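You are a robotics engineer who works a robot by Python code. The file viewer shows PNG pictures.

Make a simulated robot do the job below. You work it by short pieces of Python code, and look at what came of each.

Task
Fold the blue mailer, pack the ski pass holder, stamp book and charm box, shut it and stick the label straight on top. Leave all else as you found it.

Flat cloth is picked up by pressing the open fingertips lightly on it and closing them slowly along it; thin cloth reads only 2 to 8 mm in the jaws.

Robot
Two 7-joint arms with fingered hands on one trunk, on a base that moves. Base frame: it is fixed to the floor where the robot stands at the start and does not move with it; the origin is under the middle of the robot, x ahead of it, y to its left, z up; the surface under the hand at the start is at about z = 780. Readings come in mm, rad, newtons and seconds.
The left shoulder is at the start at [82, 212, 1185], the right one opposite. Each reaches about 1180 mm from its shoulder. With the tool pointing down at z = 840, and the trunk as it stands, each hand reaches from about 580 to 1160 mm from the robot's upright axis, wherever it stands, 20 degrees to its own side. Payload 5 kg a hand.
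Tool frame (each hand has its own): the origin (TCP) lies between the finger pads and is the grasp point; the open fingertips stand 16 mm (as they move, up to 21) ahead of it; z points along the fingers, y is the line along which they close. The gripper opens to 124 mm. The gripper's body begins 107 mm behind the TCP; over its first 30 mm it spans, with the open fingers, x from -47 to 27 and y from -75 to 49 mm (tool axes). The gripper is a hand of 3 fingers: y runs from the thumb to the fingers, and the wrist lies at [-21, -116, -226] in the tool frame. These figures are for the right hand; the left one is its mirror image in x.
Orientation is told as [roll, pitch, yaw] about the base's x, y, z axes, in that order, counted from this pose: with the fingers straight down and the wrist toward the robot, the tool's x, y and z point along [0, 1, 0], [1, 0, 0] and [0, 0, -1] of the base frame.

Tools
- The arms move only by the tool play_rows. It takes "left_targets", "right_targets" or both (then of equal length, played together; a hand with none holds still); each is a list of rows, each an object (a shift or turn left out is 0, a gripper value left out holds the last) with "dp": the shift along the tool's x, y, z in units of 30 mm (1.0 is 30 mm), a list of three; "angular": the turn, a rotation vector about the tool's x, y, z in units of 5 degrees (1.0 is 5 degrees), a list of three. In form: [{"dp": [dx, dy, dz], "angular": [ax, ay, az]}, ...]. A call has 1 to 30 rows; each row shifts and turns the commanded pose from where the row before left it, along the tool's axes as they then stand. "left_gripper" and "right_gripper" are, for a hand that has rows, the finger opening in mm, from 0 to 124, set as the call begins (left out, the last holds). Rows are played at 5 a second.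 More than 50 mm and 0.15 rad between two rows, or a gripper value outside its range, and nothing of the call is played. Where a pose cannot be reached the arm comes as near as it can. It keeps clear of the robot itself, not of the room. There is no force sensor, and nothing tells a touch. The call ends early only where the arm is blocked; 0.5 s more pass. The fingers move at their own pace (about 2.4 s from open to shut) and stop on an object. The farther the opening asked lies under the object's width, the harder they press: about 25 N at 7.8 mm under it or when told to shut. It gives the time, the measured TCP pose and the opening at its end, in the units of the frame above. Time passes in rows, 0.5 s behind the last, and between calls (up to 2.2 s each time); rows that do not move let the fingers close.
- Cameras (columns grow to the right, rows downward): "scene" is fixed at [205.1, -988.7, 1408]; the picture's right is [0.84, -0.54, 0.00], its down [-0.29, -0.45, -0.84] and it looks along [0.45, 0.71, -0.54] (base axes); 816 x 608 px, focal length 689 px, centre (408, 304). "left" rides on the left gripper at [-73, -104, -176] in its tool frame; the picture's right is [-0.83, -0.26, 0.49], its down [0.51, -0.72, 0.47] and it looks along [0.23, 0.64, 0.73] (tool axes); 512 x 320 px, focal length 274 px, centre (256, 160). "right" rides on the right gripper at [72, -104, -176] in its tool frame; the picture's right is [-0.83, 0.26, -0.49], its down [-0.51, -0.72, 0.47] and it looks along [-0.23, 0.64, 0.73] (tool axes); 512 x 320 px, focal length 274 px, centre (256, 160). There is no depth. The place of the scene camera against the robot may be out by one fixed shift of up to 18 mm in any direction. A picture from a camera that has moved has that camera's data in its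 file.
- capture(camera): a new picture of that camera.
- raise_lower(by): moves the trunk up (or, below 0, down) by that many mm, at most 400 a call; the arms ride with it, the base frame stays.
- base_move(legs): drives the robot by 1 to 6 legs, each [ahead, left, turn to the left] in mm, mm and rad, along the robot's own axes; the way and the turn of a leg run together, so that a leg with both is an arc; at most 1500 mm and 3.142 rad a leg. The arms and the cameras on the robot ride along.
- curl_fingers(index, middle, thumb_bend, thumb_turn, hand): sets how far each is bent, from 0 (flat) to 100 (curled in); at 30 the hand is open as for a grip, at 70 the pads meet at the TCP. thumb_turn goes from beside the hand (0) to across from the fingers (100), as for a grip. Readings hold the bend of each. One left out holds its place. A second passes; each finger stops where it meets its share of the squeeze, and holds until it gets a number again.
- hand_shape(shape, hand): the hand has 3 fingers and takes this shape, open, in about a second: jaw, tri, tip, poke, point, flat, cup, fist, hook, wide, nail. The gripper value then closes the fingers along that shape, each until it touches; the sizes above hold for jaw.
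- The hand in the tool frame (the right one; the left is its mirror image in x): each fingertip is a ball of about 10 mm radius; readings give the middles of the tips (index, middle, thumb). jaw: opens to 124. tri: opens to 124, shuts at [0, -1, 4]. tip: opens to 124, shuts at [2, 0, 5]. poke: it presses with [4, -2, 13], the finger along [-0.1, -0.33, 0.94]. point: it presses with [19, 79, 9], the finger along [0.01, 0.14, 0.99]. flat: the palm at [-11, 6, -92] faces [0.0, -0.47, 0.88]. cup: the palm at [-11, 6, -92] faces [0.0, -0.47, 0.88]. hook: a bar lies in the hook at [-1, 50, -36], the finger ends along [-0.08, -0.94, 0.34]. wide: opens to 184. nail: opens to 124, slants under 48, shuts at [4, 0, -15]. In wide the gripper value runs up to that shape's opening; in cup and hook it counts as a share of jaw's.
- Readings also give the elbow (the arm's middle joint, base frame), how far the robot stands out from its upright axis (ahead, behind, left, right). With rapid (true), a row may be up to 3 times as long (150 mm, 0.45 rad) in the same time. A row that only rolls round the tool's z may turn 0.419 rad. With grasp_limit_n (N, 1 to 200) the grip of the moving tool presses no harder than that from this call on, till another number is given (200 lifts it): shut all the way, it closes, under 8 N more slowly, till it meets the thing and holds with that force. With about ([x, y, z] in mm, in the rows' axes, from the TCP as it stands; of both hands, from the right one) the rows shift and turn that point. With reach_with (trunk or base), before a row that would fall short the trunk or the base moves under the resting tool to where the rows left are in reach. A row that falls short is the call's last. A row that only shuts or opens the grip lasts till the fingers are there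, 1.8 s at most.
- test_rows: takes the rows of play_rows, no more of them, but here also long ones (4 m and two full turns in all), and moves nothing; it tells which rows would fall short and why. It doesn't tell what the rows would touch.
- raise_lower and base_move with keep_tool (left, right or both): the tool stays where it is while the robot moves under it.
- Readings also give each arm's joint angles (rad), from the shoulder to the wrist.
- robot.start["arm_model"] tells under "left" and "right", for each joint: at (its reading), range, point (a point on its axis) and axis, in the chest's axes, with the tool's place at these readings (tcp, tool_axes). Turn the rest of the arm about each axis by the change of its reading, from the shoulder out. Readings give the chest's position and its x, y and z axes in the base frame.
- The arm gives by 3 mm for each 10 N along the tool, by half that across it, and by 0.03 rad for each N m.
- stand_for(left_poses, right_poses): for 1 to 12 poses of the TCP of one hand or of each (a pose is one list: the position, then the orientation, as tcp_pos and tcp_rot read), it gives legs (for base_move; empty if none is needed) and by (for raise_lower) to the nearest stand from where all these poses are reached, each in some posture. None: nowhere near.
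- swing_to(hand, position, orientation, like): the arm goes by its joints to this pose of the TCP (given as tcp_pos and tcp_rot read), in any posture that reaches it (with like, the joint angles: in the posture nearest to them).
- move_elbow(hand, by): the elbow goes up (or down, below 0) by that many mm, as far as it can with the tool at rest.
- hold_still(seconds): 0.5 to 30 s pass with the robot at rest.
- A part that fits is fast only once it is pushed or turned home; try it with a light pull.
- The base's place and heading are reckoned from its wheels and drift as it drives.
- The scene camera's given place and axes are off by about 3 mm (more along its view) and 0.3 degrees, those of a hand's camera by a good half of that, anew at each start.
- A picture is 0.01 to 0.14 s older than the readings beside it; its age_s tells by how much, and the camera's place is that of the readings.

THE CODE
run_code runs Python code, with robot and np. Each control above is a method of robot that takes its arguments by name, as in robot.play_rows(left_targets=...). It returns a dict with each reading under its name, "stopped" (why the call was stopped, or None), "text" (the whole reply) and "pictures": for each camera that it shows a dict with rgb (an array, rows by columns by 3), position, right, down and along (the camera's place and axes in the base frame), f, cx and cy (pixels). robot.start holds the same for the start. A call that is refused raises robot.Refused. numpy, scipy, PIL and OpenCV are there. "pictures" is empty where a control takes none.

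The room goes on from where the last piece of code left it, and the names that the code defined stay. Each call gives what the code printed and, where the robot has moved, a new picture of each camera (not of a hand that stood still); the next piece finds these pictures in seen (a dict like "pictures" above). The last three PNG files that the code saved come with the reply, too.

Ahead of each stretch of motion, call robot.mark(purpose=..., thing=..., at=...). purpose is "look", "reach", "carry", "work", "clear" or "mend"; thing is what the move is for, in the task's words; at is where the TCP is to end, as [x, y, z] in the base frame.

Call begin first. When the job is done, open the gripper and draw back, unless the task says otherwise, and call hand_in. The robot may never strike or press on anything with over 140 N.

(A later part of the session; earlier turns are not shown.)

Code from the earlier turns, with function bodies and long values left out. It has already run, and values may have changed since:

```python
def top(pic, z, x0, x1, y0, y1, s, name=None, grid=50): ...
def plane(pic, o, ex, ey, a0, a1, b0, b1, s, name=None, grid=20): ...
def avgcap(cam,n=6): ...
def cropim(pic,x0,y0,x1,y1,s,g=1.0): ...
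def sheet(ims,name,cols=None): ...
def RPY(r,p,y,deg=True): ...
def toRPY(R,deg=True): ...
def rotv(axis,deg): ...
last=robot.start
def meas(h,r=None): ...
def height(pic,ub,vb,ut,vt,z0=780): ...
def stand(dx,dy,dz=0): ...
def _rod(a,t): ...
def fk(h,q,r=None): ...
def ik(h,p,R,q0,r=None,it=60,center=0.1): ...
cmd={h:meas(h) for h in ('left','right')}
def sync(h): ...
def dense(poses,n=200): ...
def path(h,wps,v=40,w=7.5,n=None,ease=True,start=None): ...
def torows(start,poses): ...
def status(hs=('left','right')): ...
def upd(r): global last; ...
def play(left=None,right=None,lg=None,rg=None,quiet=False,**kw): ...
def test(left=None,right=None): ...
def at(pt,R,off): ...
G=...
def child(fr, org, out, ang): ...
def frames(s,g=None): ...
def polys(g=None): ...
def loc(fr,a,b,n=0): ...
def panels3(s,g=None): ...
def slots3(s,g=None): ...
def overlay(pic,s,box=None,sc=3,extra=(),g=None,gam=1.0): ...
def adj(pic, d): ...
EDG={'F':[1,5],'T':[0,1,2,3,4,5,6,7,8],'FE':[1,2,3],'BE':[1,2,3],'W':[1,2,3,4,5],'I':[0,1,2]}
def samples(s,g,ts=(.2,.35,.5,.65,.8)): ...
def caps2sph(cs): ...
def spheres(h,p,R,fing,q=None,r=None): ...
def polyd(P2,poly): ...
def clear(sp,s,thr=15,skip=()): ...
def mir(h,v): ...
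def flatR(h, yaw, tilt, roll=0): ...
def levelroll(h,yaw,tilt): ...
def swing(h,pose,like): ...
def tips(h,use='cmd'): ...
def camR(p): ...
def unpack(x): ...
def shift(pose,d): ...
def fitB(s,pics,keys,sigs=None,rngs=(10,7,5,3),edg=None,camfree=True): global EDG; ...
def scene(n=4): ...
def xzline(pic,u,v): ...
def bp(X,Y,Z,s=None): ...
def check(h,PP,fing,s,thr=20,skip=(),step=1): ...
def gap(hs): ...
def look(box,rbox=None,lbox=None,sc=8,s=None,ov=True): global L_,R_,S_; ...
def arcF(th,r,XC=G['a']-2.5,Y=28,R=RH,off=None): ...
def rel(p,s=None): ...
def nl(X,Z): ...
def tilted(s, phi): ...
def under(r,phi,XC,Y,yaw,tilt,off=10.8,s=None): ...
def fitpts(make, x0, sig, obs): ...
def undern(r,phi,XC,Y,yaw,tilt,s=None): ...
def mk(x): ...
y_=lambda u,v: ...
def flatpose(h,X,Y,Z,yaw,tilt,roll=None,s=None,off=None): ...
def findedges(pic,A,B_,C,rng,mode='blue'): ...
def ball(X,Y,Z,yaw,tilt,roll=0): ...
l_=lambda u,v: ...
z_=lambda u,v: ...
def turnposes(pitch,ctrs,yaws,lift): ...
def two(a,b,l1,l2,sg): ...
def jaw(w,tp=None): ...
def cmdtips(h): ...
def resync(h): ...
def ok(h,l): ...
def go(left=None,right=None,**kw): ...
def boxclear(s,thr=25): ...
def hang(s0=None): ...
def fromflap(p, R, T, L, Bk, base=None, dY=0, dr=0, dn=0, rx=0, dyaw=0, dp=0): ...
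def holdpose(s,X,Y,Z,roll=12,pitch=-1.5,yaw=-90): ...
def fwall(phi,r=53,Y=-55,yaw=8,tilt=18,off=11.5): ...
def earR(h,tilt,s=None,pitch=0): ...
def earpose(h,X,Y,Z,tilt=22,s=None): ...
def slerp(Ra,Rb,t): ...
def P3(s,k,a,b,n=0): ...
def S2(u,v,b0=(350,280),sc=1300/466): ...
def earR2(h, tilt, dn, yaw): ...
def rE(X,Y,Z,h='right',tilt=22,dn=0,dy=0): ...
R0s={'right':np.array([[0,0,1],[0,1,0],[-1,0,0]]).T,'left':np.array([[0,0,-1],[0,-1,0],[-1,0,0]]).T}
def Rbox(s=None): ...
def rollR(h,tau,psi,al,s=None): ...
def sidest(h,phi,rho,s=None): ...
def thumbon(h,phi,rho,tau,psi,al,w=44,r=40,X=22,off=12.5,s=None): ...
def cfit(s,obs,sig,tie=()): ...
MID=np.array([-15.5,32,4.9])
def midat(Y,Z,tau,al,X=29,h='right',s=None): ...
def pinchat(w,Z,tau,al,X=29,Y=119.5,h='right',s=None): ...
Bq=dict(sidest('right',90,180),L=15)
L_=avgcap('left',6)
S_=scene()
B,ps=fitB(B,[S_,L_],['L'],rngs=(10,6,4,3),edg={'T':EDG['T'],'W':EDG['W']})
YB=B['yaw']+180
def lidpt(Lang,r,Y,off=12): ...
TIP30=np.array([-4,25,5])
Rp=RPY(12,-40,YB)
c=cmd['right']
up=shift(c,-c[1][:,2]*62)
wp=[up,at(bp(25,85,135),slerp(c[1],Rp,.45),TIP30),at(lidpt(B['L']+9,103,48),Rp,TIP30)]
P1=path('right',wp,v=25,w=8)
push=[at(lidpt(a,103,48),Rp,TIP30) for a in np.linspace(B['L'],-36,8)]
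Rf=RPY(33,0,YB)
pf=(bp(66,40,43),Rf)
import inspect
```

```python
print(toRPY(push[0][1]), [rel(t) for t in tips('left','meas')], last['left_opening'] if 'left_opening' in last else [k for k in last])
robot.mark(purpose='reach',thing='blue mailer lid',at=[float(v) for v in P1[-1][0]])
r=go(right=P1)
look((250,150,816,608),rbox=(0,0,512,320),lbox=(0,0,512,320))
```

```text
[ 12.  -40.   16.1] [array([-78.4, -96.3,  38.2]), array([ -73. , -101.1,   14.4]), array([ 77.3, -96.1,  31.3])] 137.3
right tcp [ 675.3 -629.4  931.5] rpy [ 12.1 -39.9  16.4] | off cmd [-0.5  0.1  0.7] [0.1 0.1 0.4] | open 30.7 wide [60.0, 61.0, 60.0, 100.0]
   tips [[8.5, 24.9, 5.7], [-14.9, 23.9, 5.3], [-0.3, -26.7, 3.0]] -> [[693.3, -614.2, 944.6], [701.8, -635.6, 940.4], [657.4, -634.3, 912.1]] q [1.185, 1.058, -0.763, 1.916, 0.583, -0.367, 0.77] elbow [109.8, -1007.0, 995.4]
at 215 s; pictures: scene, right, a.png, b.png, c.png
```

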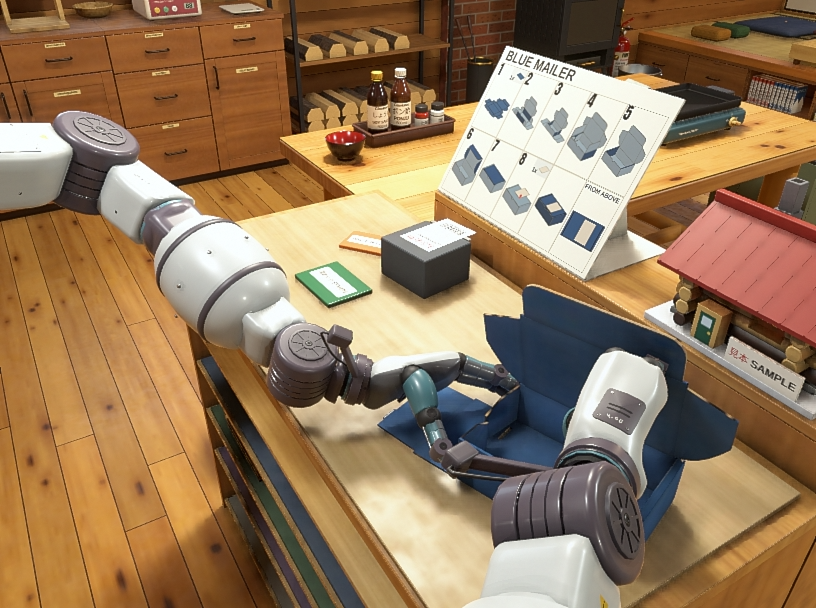

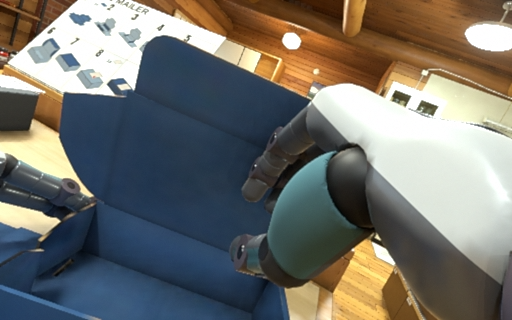

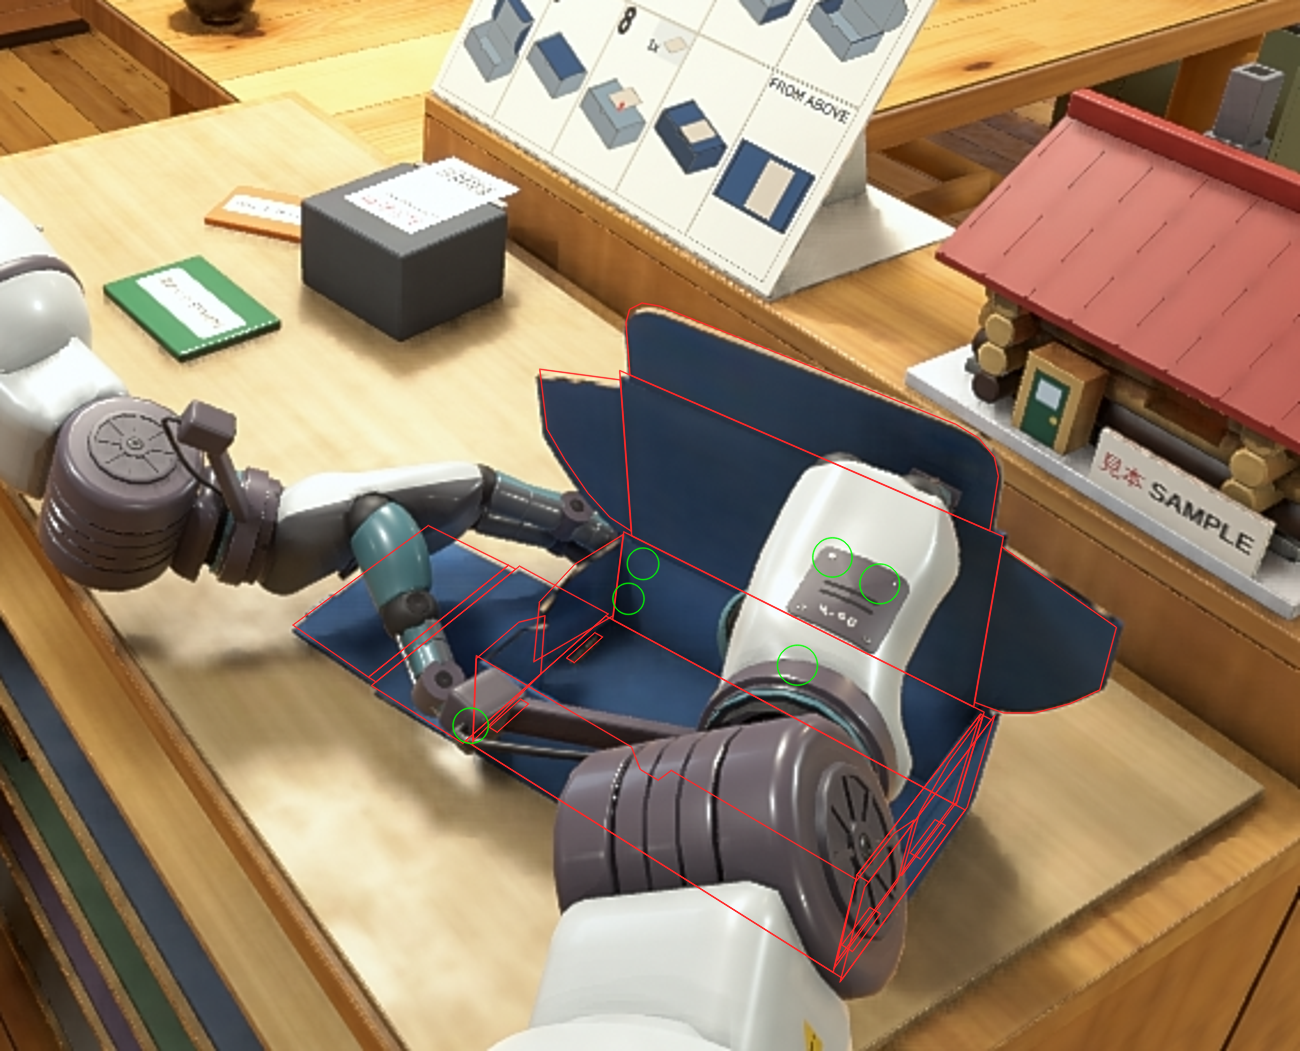

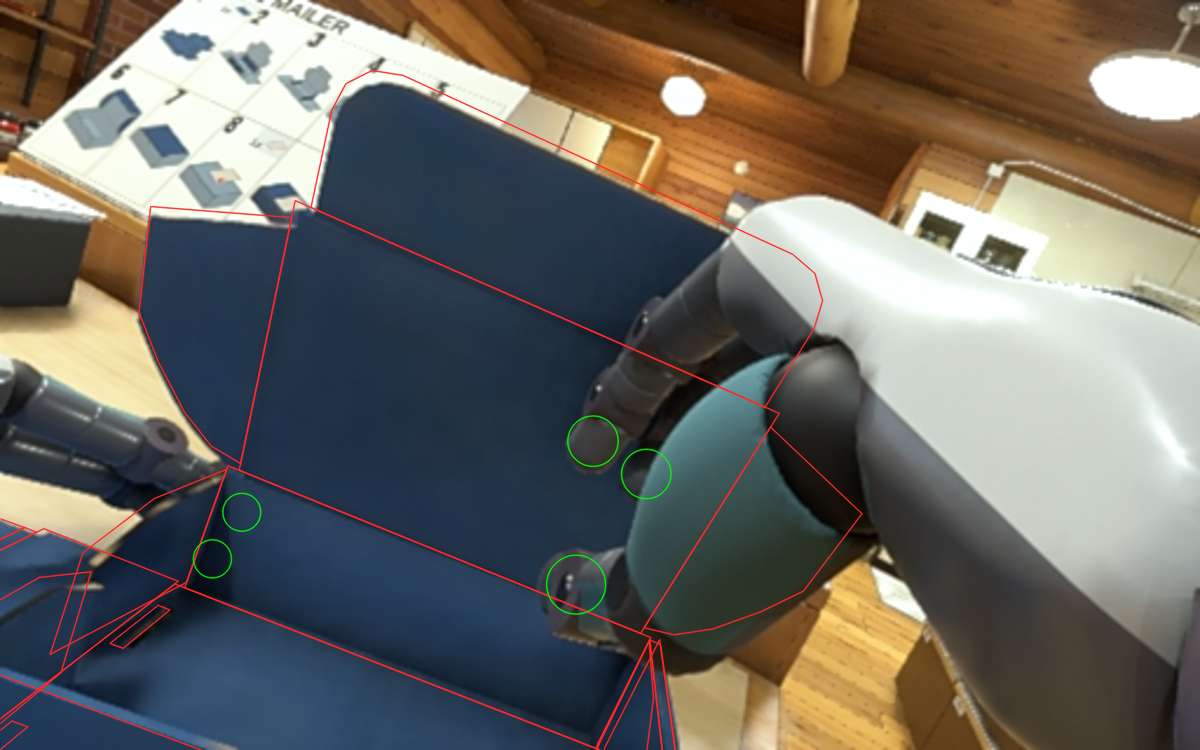

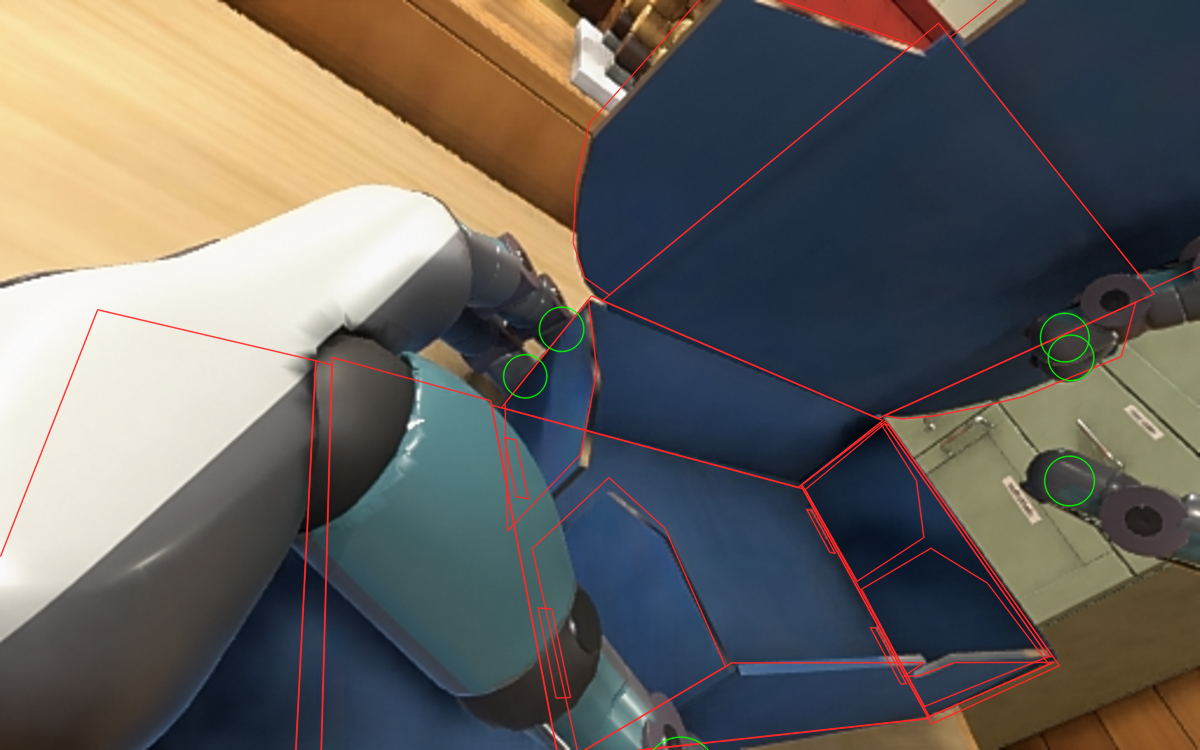

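```python
Rp=push[0][1]
offp=Rp.T@(lidpt(-36,103,48)-push[-1][0]);print(offp)
push2=push+[at(lidpt(-43,103,48),Rp,offp)]
PP=path('right',push2,v=14)
print(len(PP));check('right',PP[-1:],jaw(30),dict(B,L=-43),thr=15)
sp=panels3(dict(B,L=-43)) 
for k in ('T','W+','W-'): print(k,np.array(sp[k]).max(0),np.array(sp[k]).min(0))
robot.mark(purpose='work',thing='blue mailer lid',at=[float(v) for v in PP[-1][0]])
r=go(right=PP)
look((250,150,816,608),lbox=(0,0,512,320),s=dict(B,L=-43))
```

```text
[-4. 25.  5.]
10
0 [ 785.9 -597.8  923.4] 0.0 {('index', 'L'): 5.6, ('middle', 'L'): 0.0, ('thumb', 'L'): 10.1}
T [ 879.5 -444.6  987. ] [ 795.6 -629.9  945.8]
W+ [ 846.  -637.1  941. ] [ 765.1 -699.8  855.5]
W- [ 789.4 -400.2  941. ] [ 708.3 -469.6  855.5]
right tcp [ 788.  -596.8  922.2] rpy [ 12.1 -39.9  16.4] | off cmd [ 2.1  1.  -1.2] [0.1 0.1 0.4] | open 31.1 wide [60.0, 60.0, 60.0, 100.0]
   tips [[8.5, 24.9, 5.7], [-16.1, 24.9, 4.7], [-0.3, -26.7, 3.0]] -> [[806.0, -581.6, 935.3], [815.4, -604.1, 932.0], [770.1, -601.7, 902.8]] q [1.419, 0.864, -0.934, 1.616, 0.737, -0.33, 0.585] elbow [203.0, -943.7, 990.1]
at 217 s; pictures: scene, right, a.png, c.png
```

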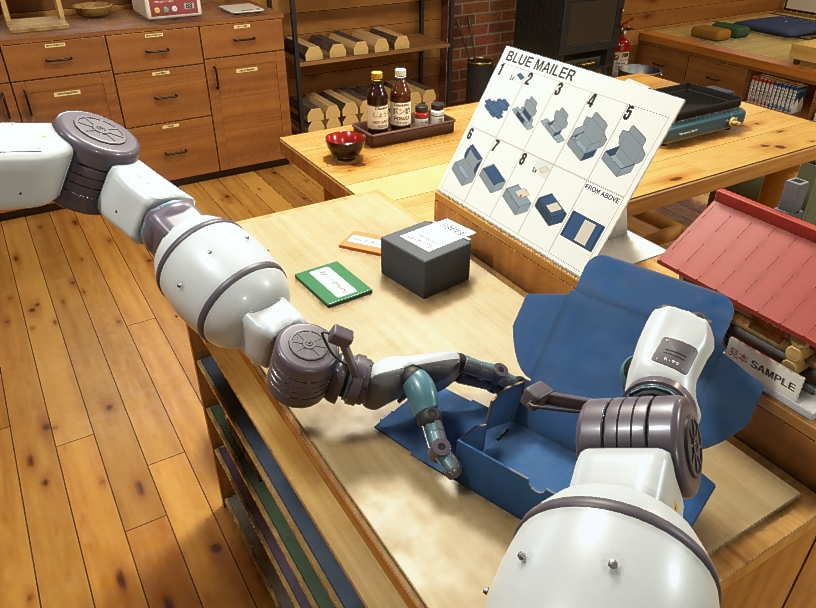

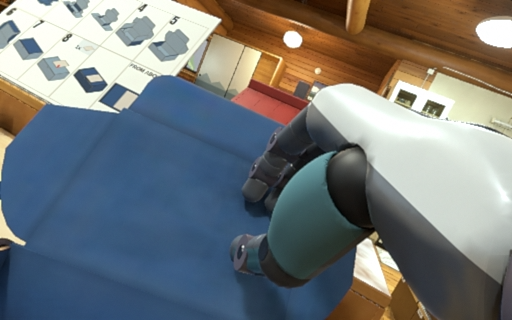

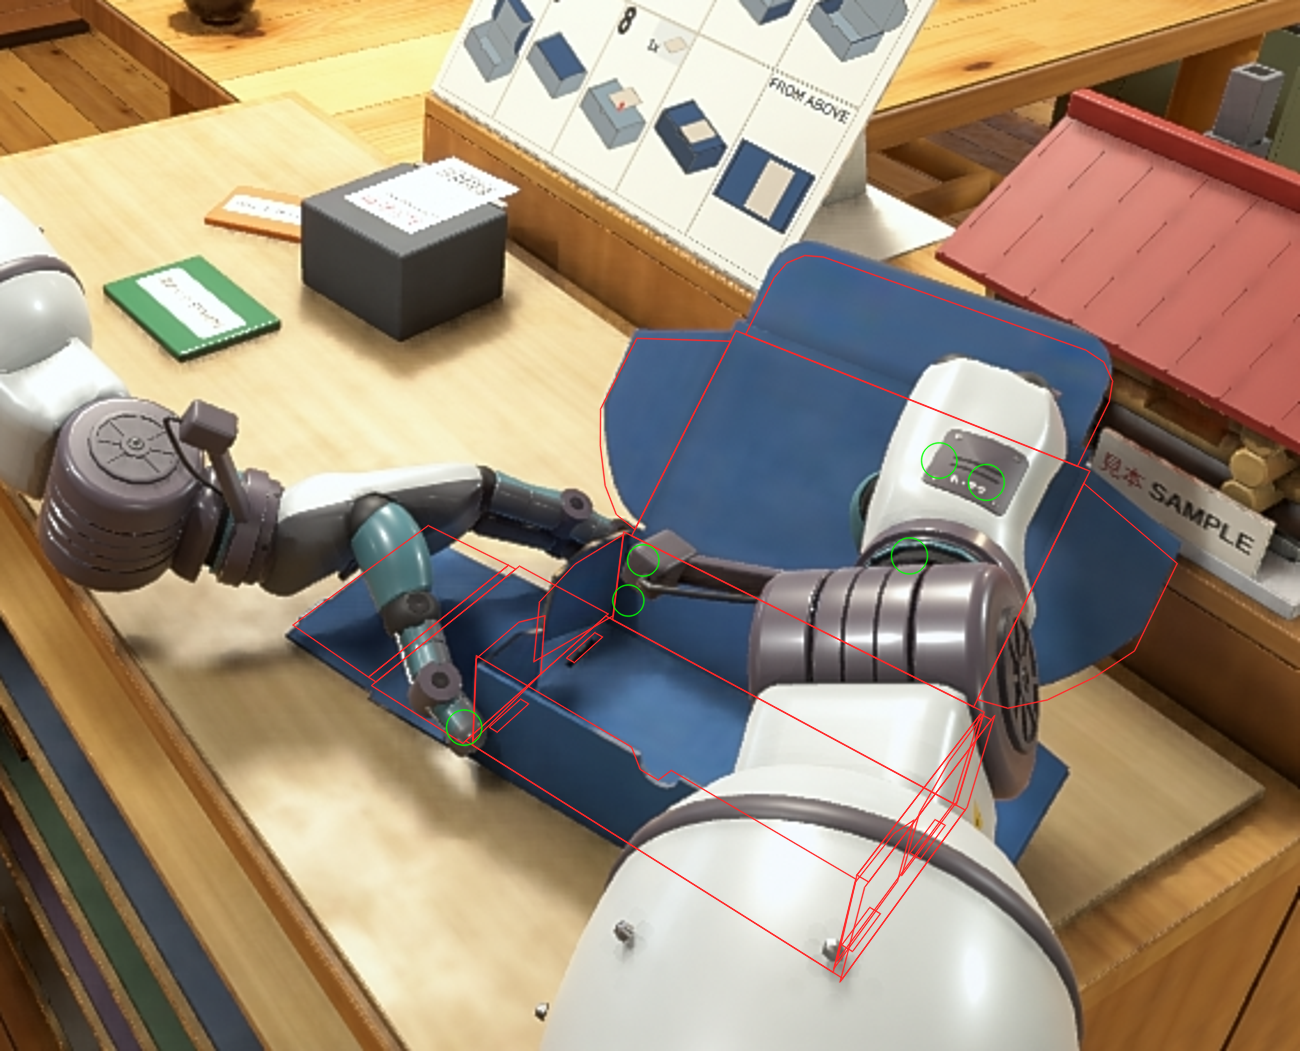

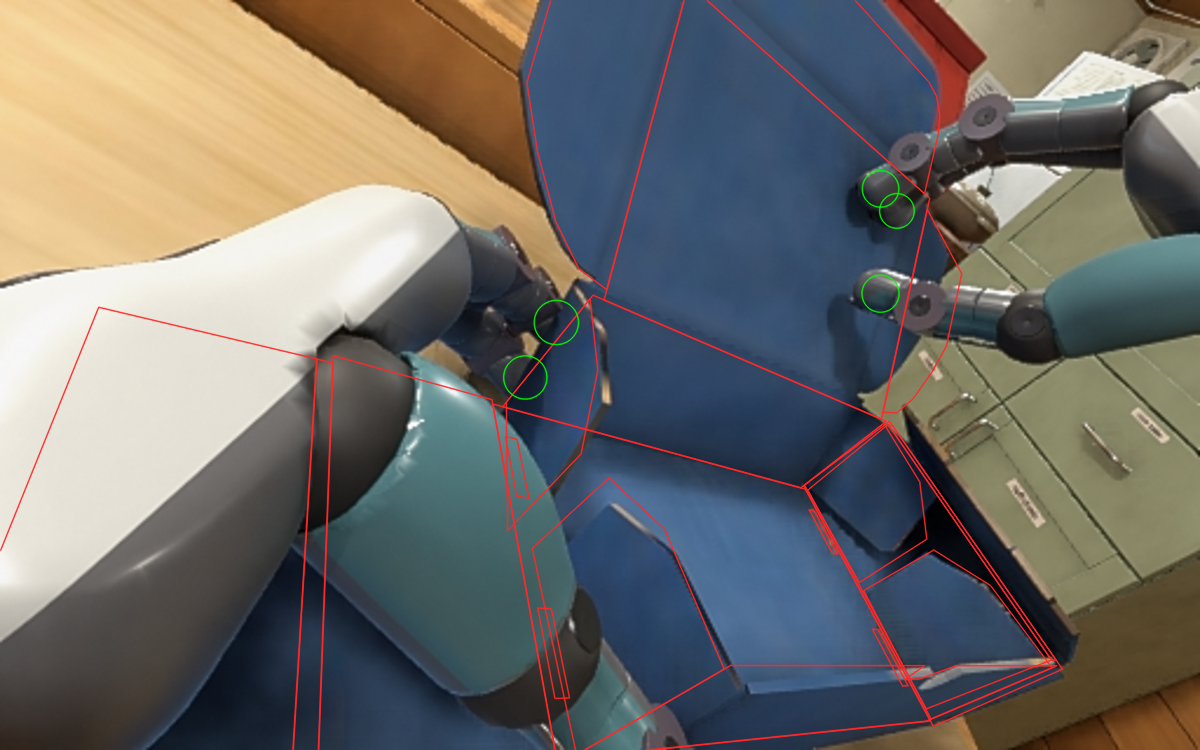

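```python
print(r['text'])
L_=avgcap('left',4);S_=scene()
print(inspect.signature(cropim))
cropim(L_,(200,100,512,320),4).save('a.png')
cropim(S_,(560,380,816,608),5).save('b.png')
```

```text
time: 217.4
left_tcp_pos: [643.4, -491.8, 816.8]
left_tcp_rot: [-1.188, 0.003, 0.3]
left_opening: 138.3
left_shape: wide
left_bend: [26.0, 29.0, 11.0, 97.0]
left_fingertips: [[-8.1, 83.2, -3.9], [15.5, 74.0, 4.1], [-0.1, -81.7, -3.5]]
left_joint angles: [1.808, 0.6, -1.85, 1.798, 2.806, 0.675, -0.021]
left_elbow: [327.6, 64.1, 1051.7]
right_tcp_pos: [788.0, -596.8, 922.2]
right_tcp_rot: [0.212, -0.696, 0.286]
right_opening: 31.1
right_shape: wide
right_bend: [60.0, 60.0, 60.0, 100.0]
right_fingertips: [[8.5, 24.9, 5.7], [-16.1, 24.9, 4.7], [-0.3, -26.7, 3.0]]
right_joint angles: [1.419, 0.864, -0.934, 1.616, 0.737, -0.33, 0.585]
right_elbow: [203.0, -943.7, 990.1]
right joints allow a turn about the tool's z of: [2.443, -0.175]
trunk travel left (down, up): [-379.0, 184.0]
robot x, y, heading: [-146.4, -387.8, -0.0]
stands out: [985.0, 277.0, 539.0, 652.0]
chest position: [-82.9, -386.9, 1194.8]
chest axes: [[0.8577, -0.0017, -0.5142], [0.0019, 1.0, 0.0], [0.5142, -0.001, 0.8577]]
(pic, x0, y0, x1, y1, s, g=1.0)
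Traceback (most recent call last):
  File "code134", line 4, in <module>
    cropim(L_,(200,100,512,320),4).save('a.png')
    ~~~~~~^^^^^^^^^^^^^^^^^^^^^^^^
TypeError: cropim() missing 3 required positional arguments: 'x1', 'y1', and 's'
at 217 s; pictures: none, as the robot has not moved
```

```python
cropim(L_,200,100,512,320,4,1.3).save('a.png')
cropim(S_,560,380,816,608,5,1.3).save('b.png')
cropim(S_,360,340,620,560,5,1.3).save('c.png')
```

```text
at 217 s; pictures: a.png, b.png, c.png
```

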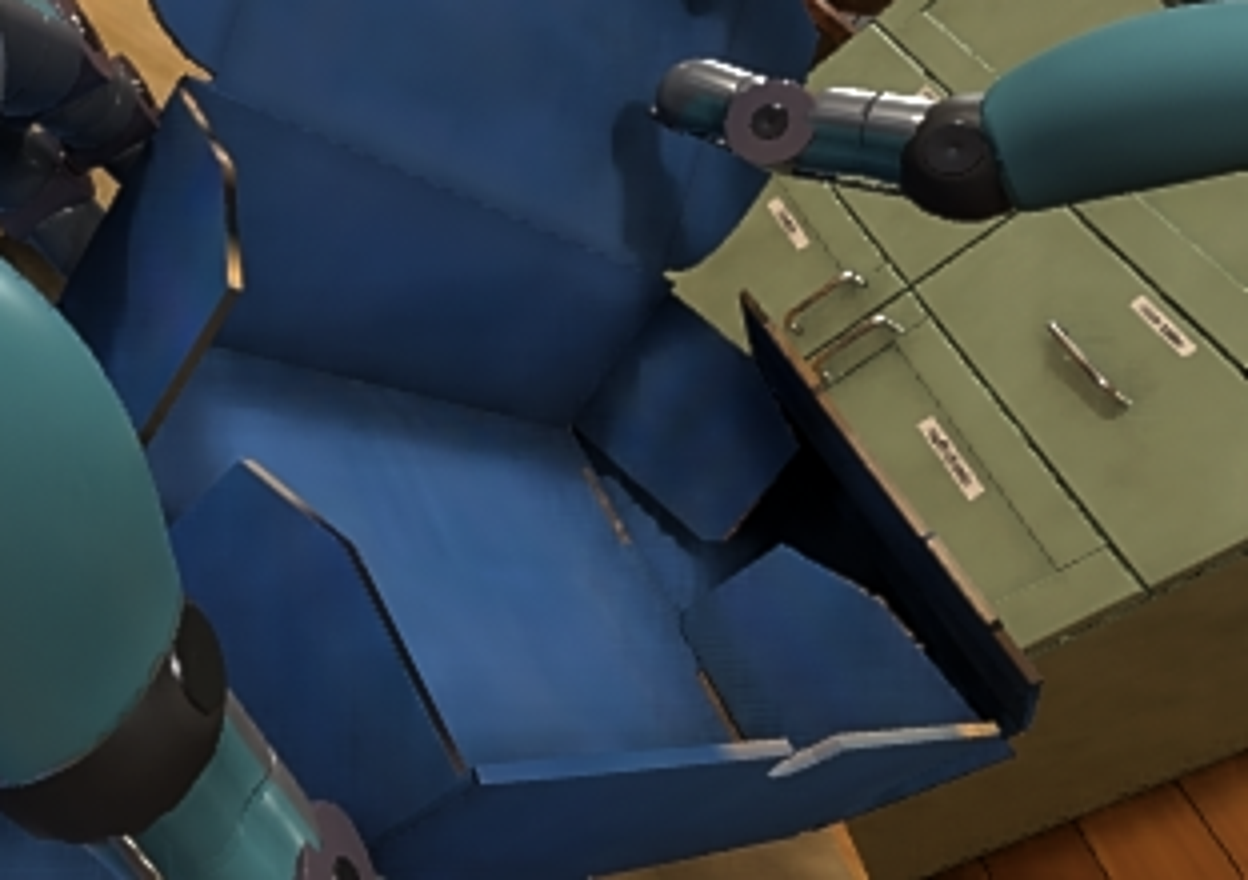

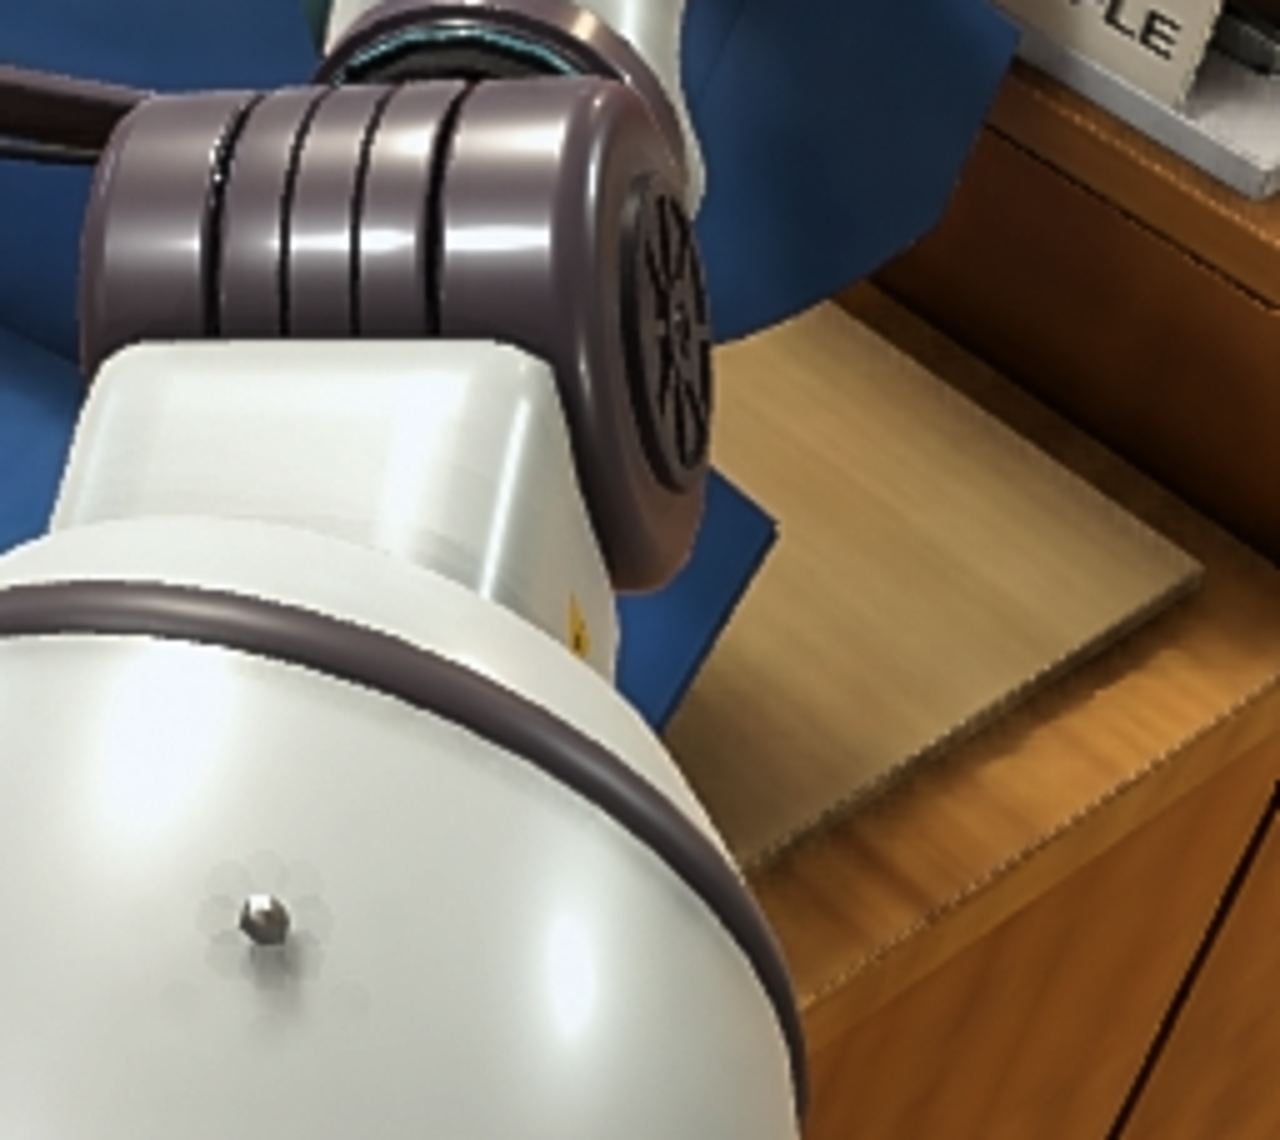

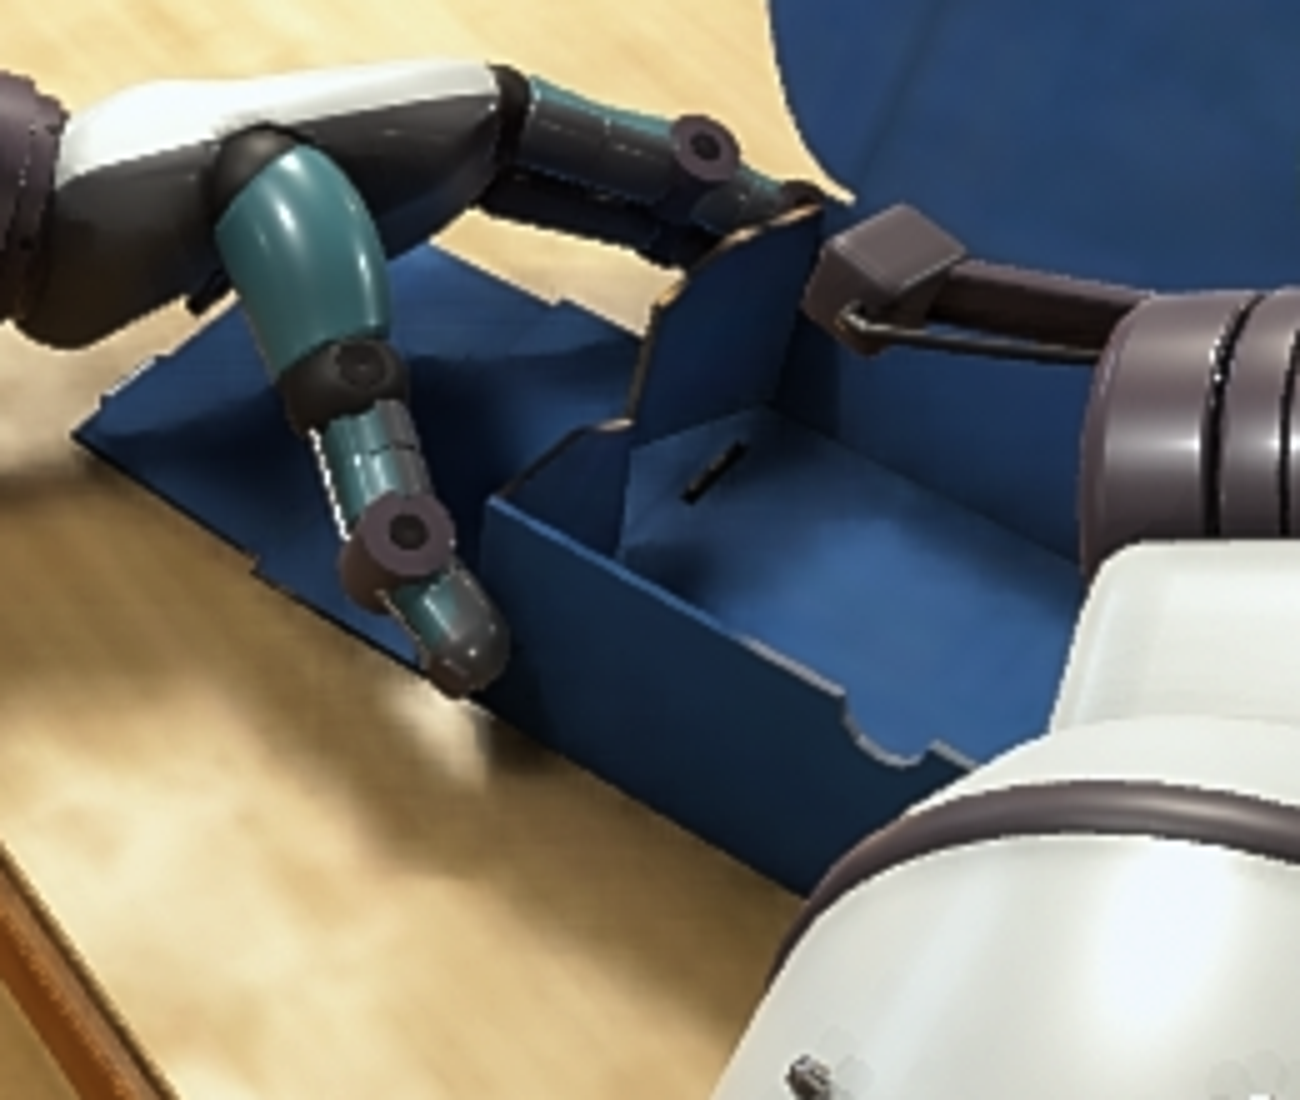

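```python
g=G
s0=dict(B,B=80,L=-34,**{'O+':50,'R+':52,'I+':52})
obs=[(L_,(200,100),4,[('B',0,g['bw'],572,428),('B',g['hb'],g['bw'],672,292),('B',g['hb'],-g['bw'],185,88),('BE-',g['el'],g['e3'],237,288),('FE-',g['el'],g['e3'],245,463),('FE-',g['e2l'],g['e2'],352,545),('F',g['hf'],-g['bw'],474,772),('F',g['hf'],g['bw'],996,730),('F',g['hf'],-11,788,746),('FE+',g['el'],g['e3'],783,546),('FE+',g['el'],g['e0'],683,616),('BE+',g['el'],g['e0'],715,542),('BE+',g['el'],g['e3'],798,442),('I+',g['hi'],-g['si1'],745,293),('I+',g['hi'],g['si1'],1036,683)]),
(S_,(360,340),5,[('F',g['hf'],-g['bw'],487,497),('F',g['hf'],-11,843,692),('F',g['hf'],11,932,745),('I-',g['hi'],g['si1'],72,435),('O-',g['ho'],g['so'],250,573),('B',g['hb'],-g['bw'],820,207)]),
(S_,(560,380),5,[('O+',g['ho'],-g['so'],778,525)])]
s1=cfit(s0,obs,{'x':20,'y':20,'yaw':10,'F':10,'B':10,'O+':30,'R+':30,'FE+':20,'BE+':20,'FE-':20,'BE-':20,'ry':1},tie=[('I+','R+')])
s1,_=fitB(s1,[S_],['L'],sigs={'L':20})
overlay(L_,s1,(200,100,512,320),4).save('a.png');overlay(S_,s1,(350,230,816,608),2.8).save('b.png')
```

```text
{'x': 667.7, 'y': -587.0, 'yaw': -161.6, 'F': 93.3, 'B': 71.8, 'O+': 53.6, 'R+': 52.1, 'FE+': 83.1, 'BE+': 89.9, 'FE-': 90.2, 'BE-': 79.9, 'ry': 0.7} err [1.7 3.3 2.5 0.3 1.3 1.5 1.4 1.9 0.9 2.3 0.9 2.9 0.6 0.6 2.  0.8 0.6 1.  3.2 1.7 2.8 1. ]
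fit [72] rms 0.65 {'L': -23.8}
at 217 s; pictures: a.png, b.png
```

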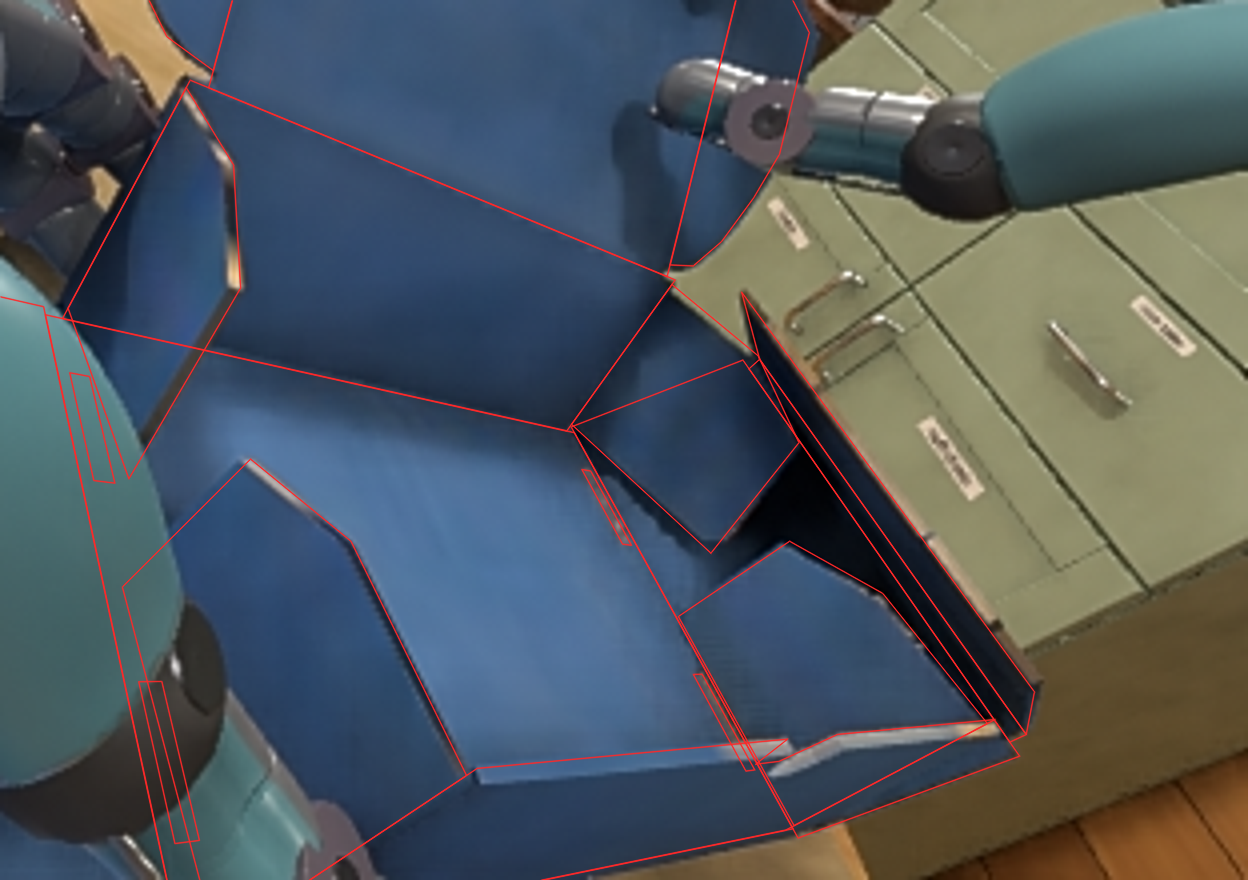

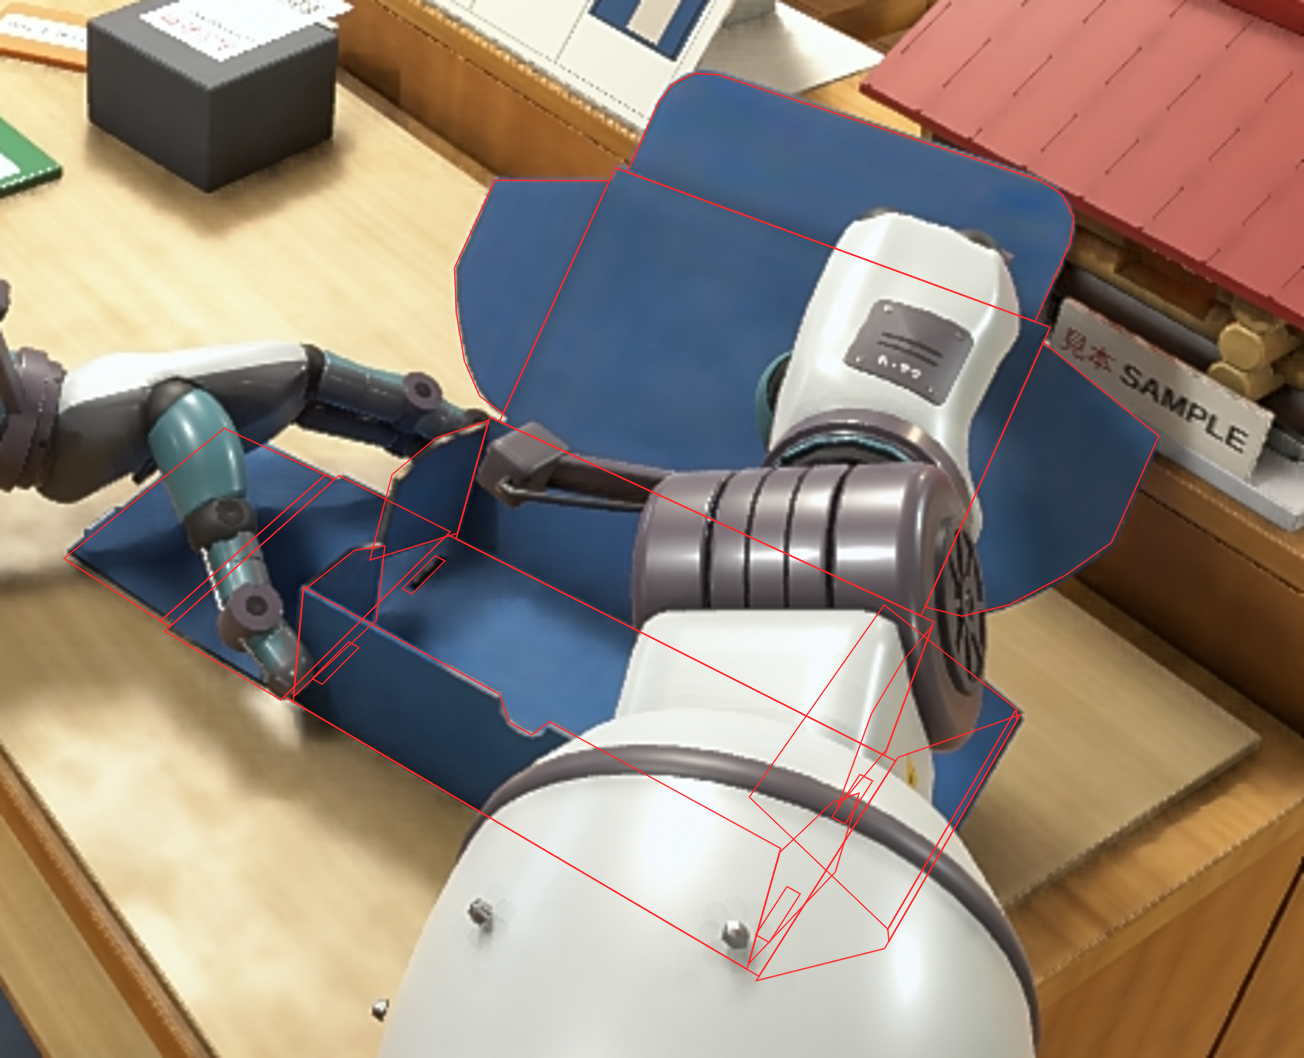

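```python
Bn=dict(B,L=-8,**{'O+':54,'R+':52,'I+':52})
def onwall(O,sl,al,tau=62,X=29,h='right',s=None,off=11.3):
    o=np.radians(O);return midat(109+sl*np.cos(o)+off*np.sin(o),sl*np.sin(o)-off*np.cos(o),tau,al,X=X,h=h,s=s)
for O,sl,al,rho in ((54,52,45,104),(66,52,38,104),(78,51,31,104),(90,50,24,104)):
    p=onwall(O,sl,al);print(O,rel(p[0]),toRPY(p[1]),clear(spheres('right',*p,jaw(44)),sidest('right',O,rho,Bn),12))
A0=midat(170,42,62,45);A00=midat(168,95,62,42)
ret=[at(lidpt(-25,103,48),Rp,offp),at(lidpt(-5,103,52,off=25),Rp,offp)]
mid=(bp(15,105,150),slerp(Rp,A0[1],.55))
P2=path('right',ret,v=18,ease=False)+path('right',[mid,A00,A0],v=32,w=8,start=ret[-1])
print(len(P2));test(right=P2)
q=check('right',P2[4:],jaw(44),Bn,thr=14);print(q)
```

```text
54 [ 17.6 134.3  66.3] [ 28.1  45.  -73.8] {('index', 'O+'): 2.0, ('middle', 'O+'): 0.1, ('index', 'R+'): 2.8, ('middle', 'R+'): 2.4, ('index', 'I+'): 8.5, ('middle', 'I+'): 7.4, ('thumb', 'I+'): 2.6}
66 [ 17.6 122.4  71.8] [ 28.1  38.  -73.9] {('index', 'O+'): 3.0, ('middle', 'O+'): 0.1, ('index', 'R+'): 3.9, ('middle', 'R+'): 3.6, ('index', 'I+'): 9.5, ('middle', 'I+'): 8.8, ('thumb', 'I+'): 7.4}
78 [ 17.6 109.2  74. ] [ 28.1  31.  -73.9] {('index', 'O+'): 4.0, ('middle', 'O+'): 0.1, ('index', 'R+'): 5.1, ('middle', 'R+'): 4.9, ('index', 'I+'): 10.8, ('middle', 'I+'): 10.2, ('thumb', 'I+'): 10.9}
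90 [17.6 95.8 73.6] [ 28.1  24.  -73.9] {('index', 'FE+'): 11.8, ('middle', 'FE+'): 4.8, ('index', 'O+'): 4.9, ('middle', 'O+'): 0.1, ('index', 'R+'): 6.4, ('middle', 'R+'): 6.2, ('middle', 'I+'): 11.7}
23
right 23 every row is in reach
right fingertips at the last pose, as now bent (base frame): [[712.0, -751.0, 842.0], [689.0, -749.0, 834.0], [694.0, -717.0, 877.0]]
17 [ 696.9 -737.8  874.5] 0.0 {('middle', 'O+'): 12.3, ('middle', 'R+'): 11.8}
[ 1.2  0.8 -0.4  1.6  1.  -1.5  1.9]
at 217 s; pictures: scene
```

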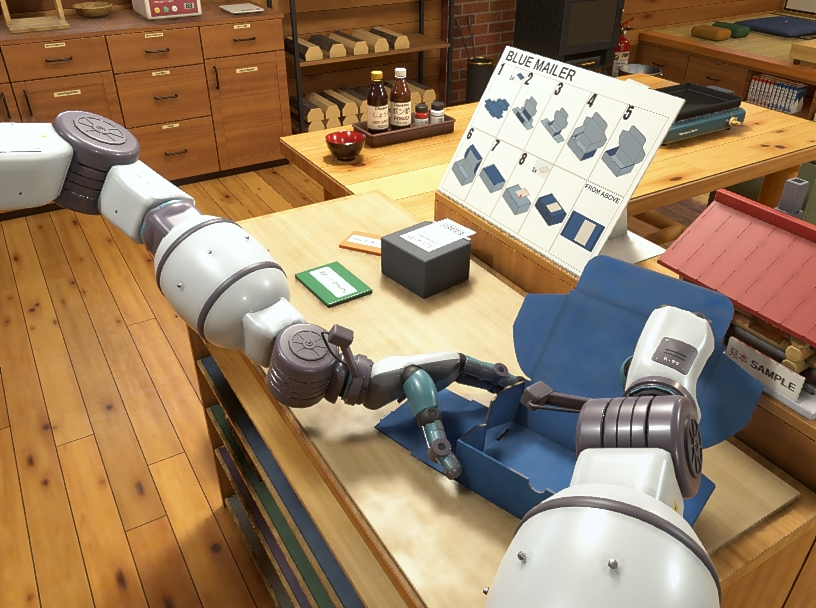

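```python
upd(robot.hold_still(seconds=5))
robot.mark(purpose='mend',thing='blue mailer right side wall',at=[float(v) for v in A0[0]])
r=go(right=P2,rg=44,quiet=True);status()
look((350,230,816,608),rbox=(0,0,512,320),lbox=(200,60,512,320),s=Bn)
```

```text
left tcp [ 643.2 -491.6  817. ] rpy [-68.2  -0.3  16.8] | off cmd [ 1.   0.5 -1.7] [-0.1 -0.3  0.2] | open 136.9 wide [27.0, 29.0, 38.0, 97.0]
   tips [[-8.2, 80.7, -3.0], [15.6, 73.5, 4.7], [-0.1, -78.9, -1.2]] -> [[720.5, -468.5, 826.1], [713.2, -468.9, 801.1], [567.4, -513.4, 817.1]] q [1.806, 0.602, -1.85, 1.798, 2.796, 0.67, -0.021] elbow [327.3, 67.7, 1048.8]
right tcp [ 698.5 -735.2  861.1] rpy [ 28.1  45.1 -73.7] | off cmd [1.5 3.1 0.3] [0.1 0.  0.2] | open 45.1 wide [56.0, 56.0, 55.0, 100.0]
   tips [[9.6, 31.8, 5.0], [-16.2, 32.1, 5.1], [-0.5, -33.2, 2.9]] -> [[715.2, -753.8, 838.6], [691.0, -752.0, 829.8], [692.3, -710.6, 882.7]] q [1.255, 0.803, -0.471, 1.566, 1.037, -1.524, 1.955] elbow [183.3, -930.8, 946.4]
at 228 s; pictures: scene, right, a.png, b.png, c.png
```

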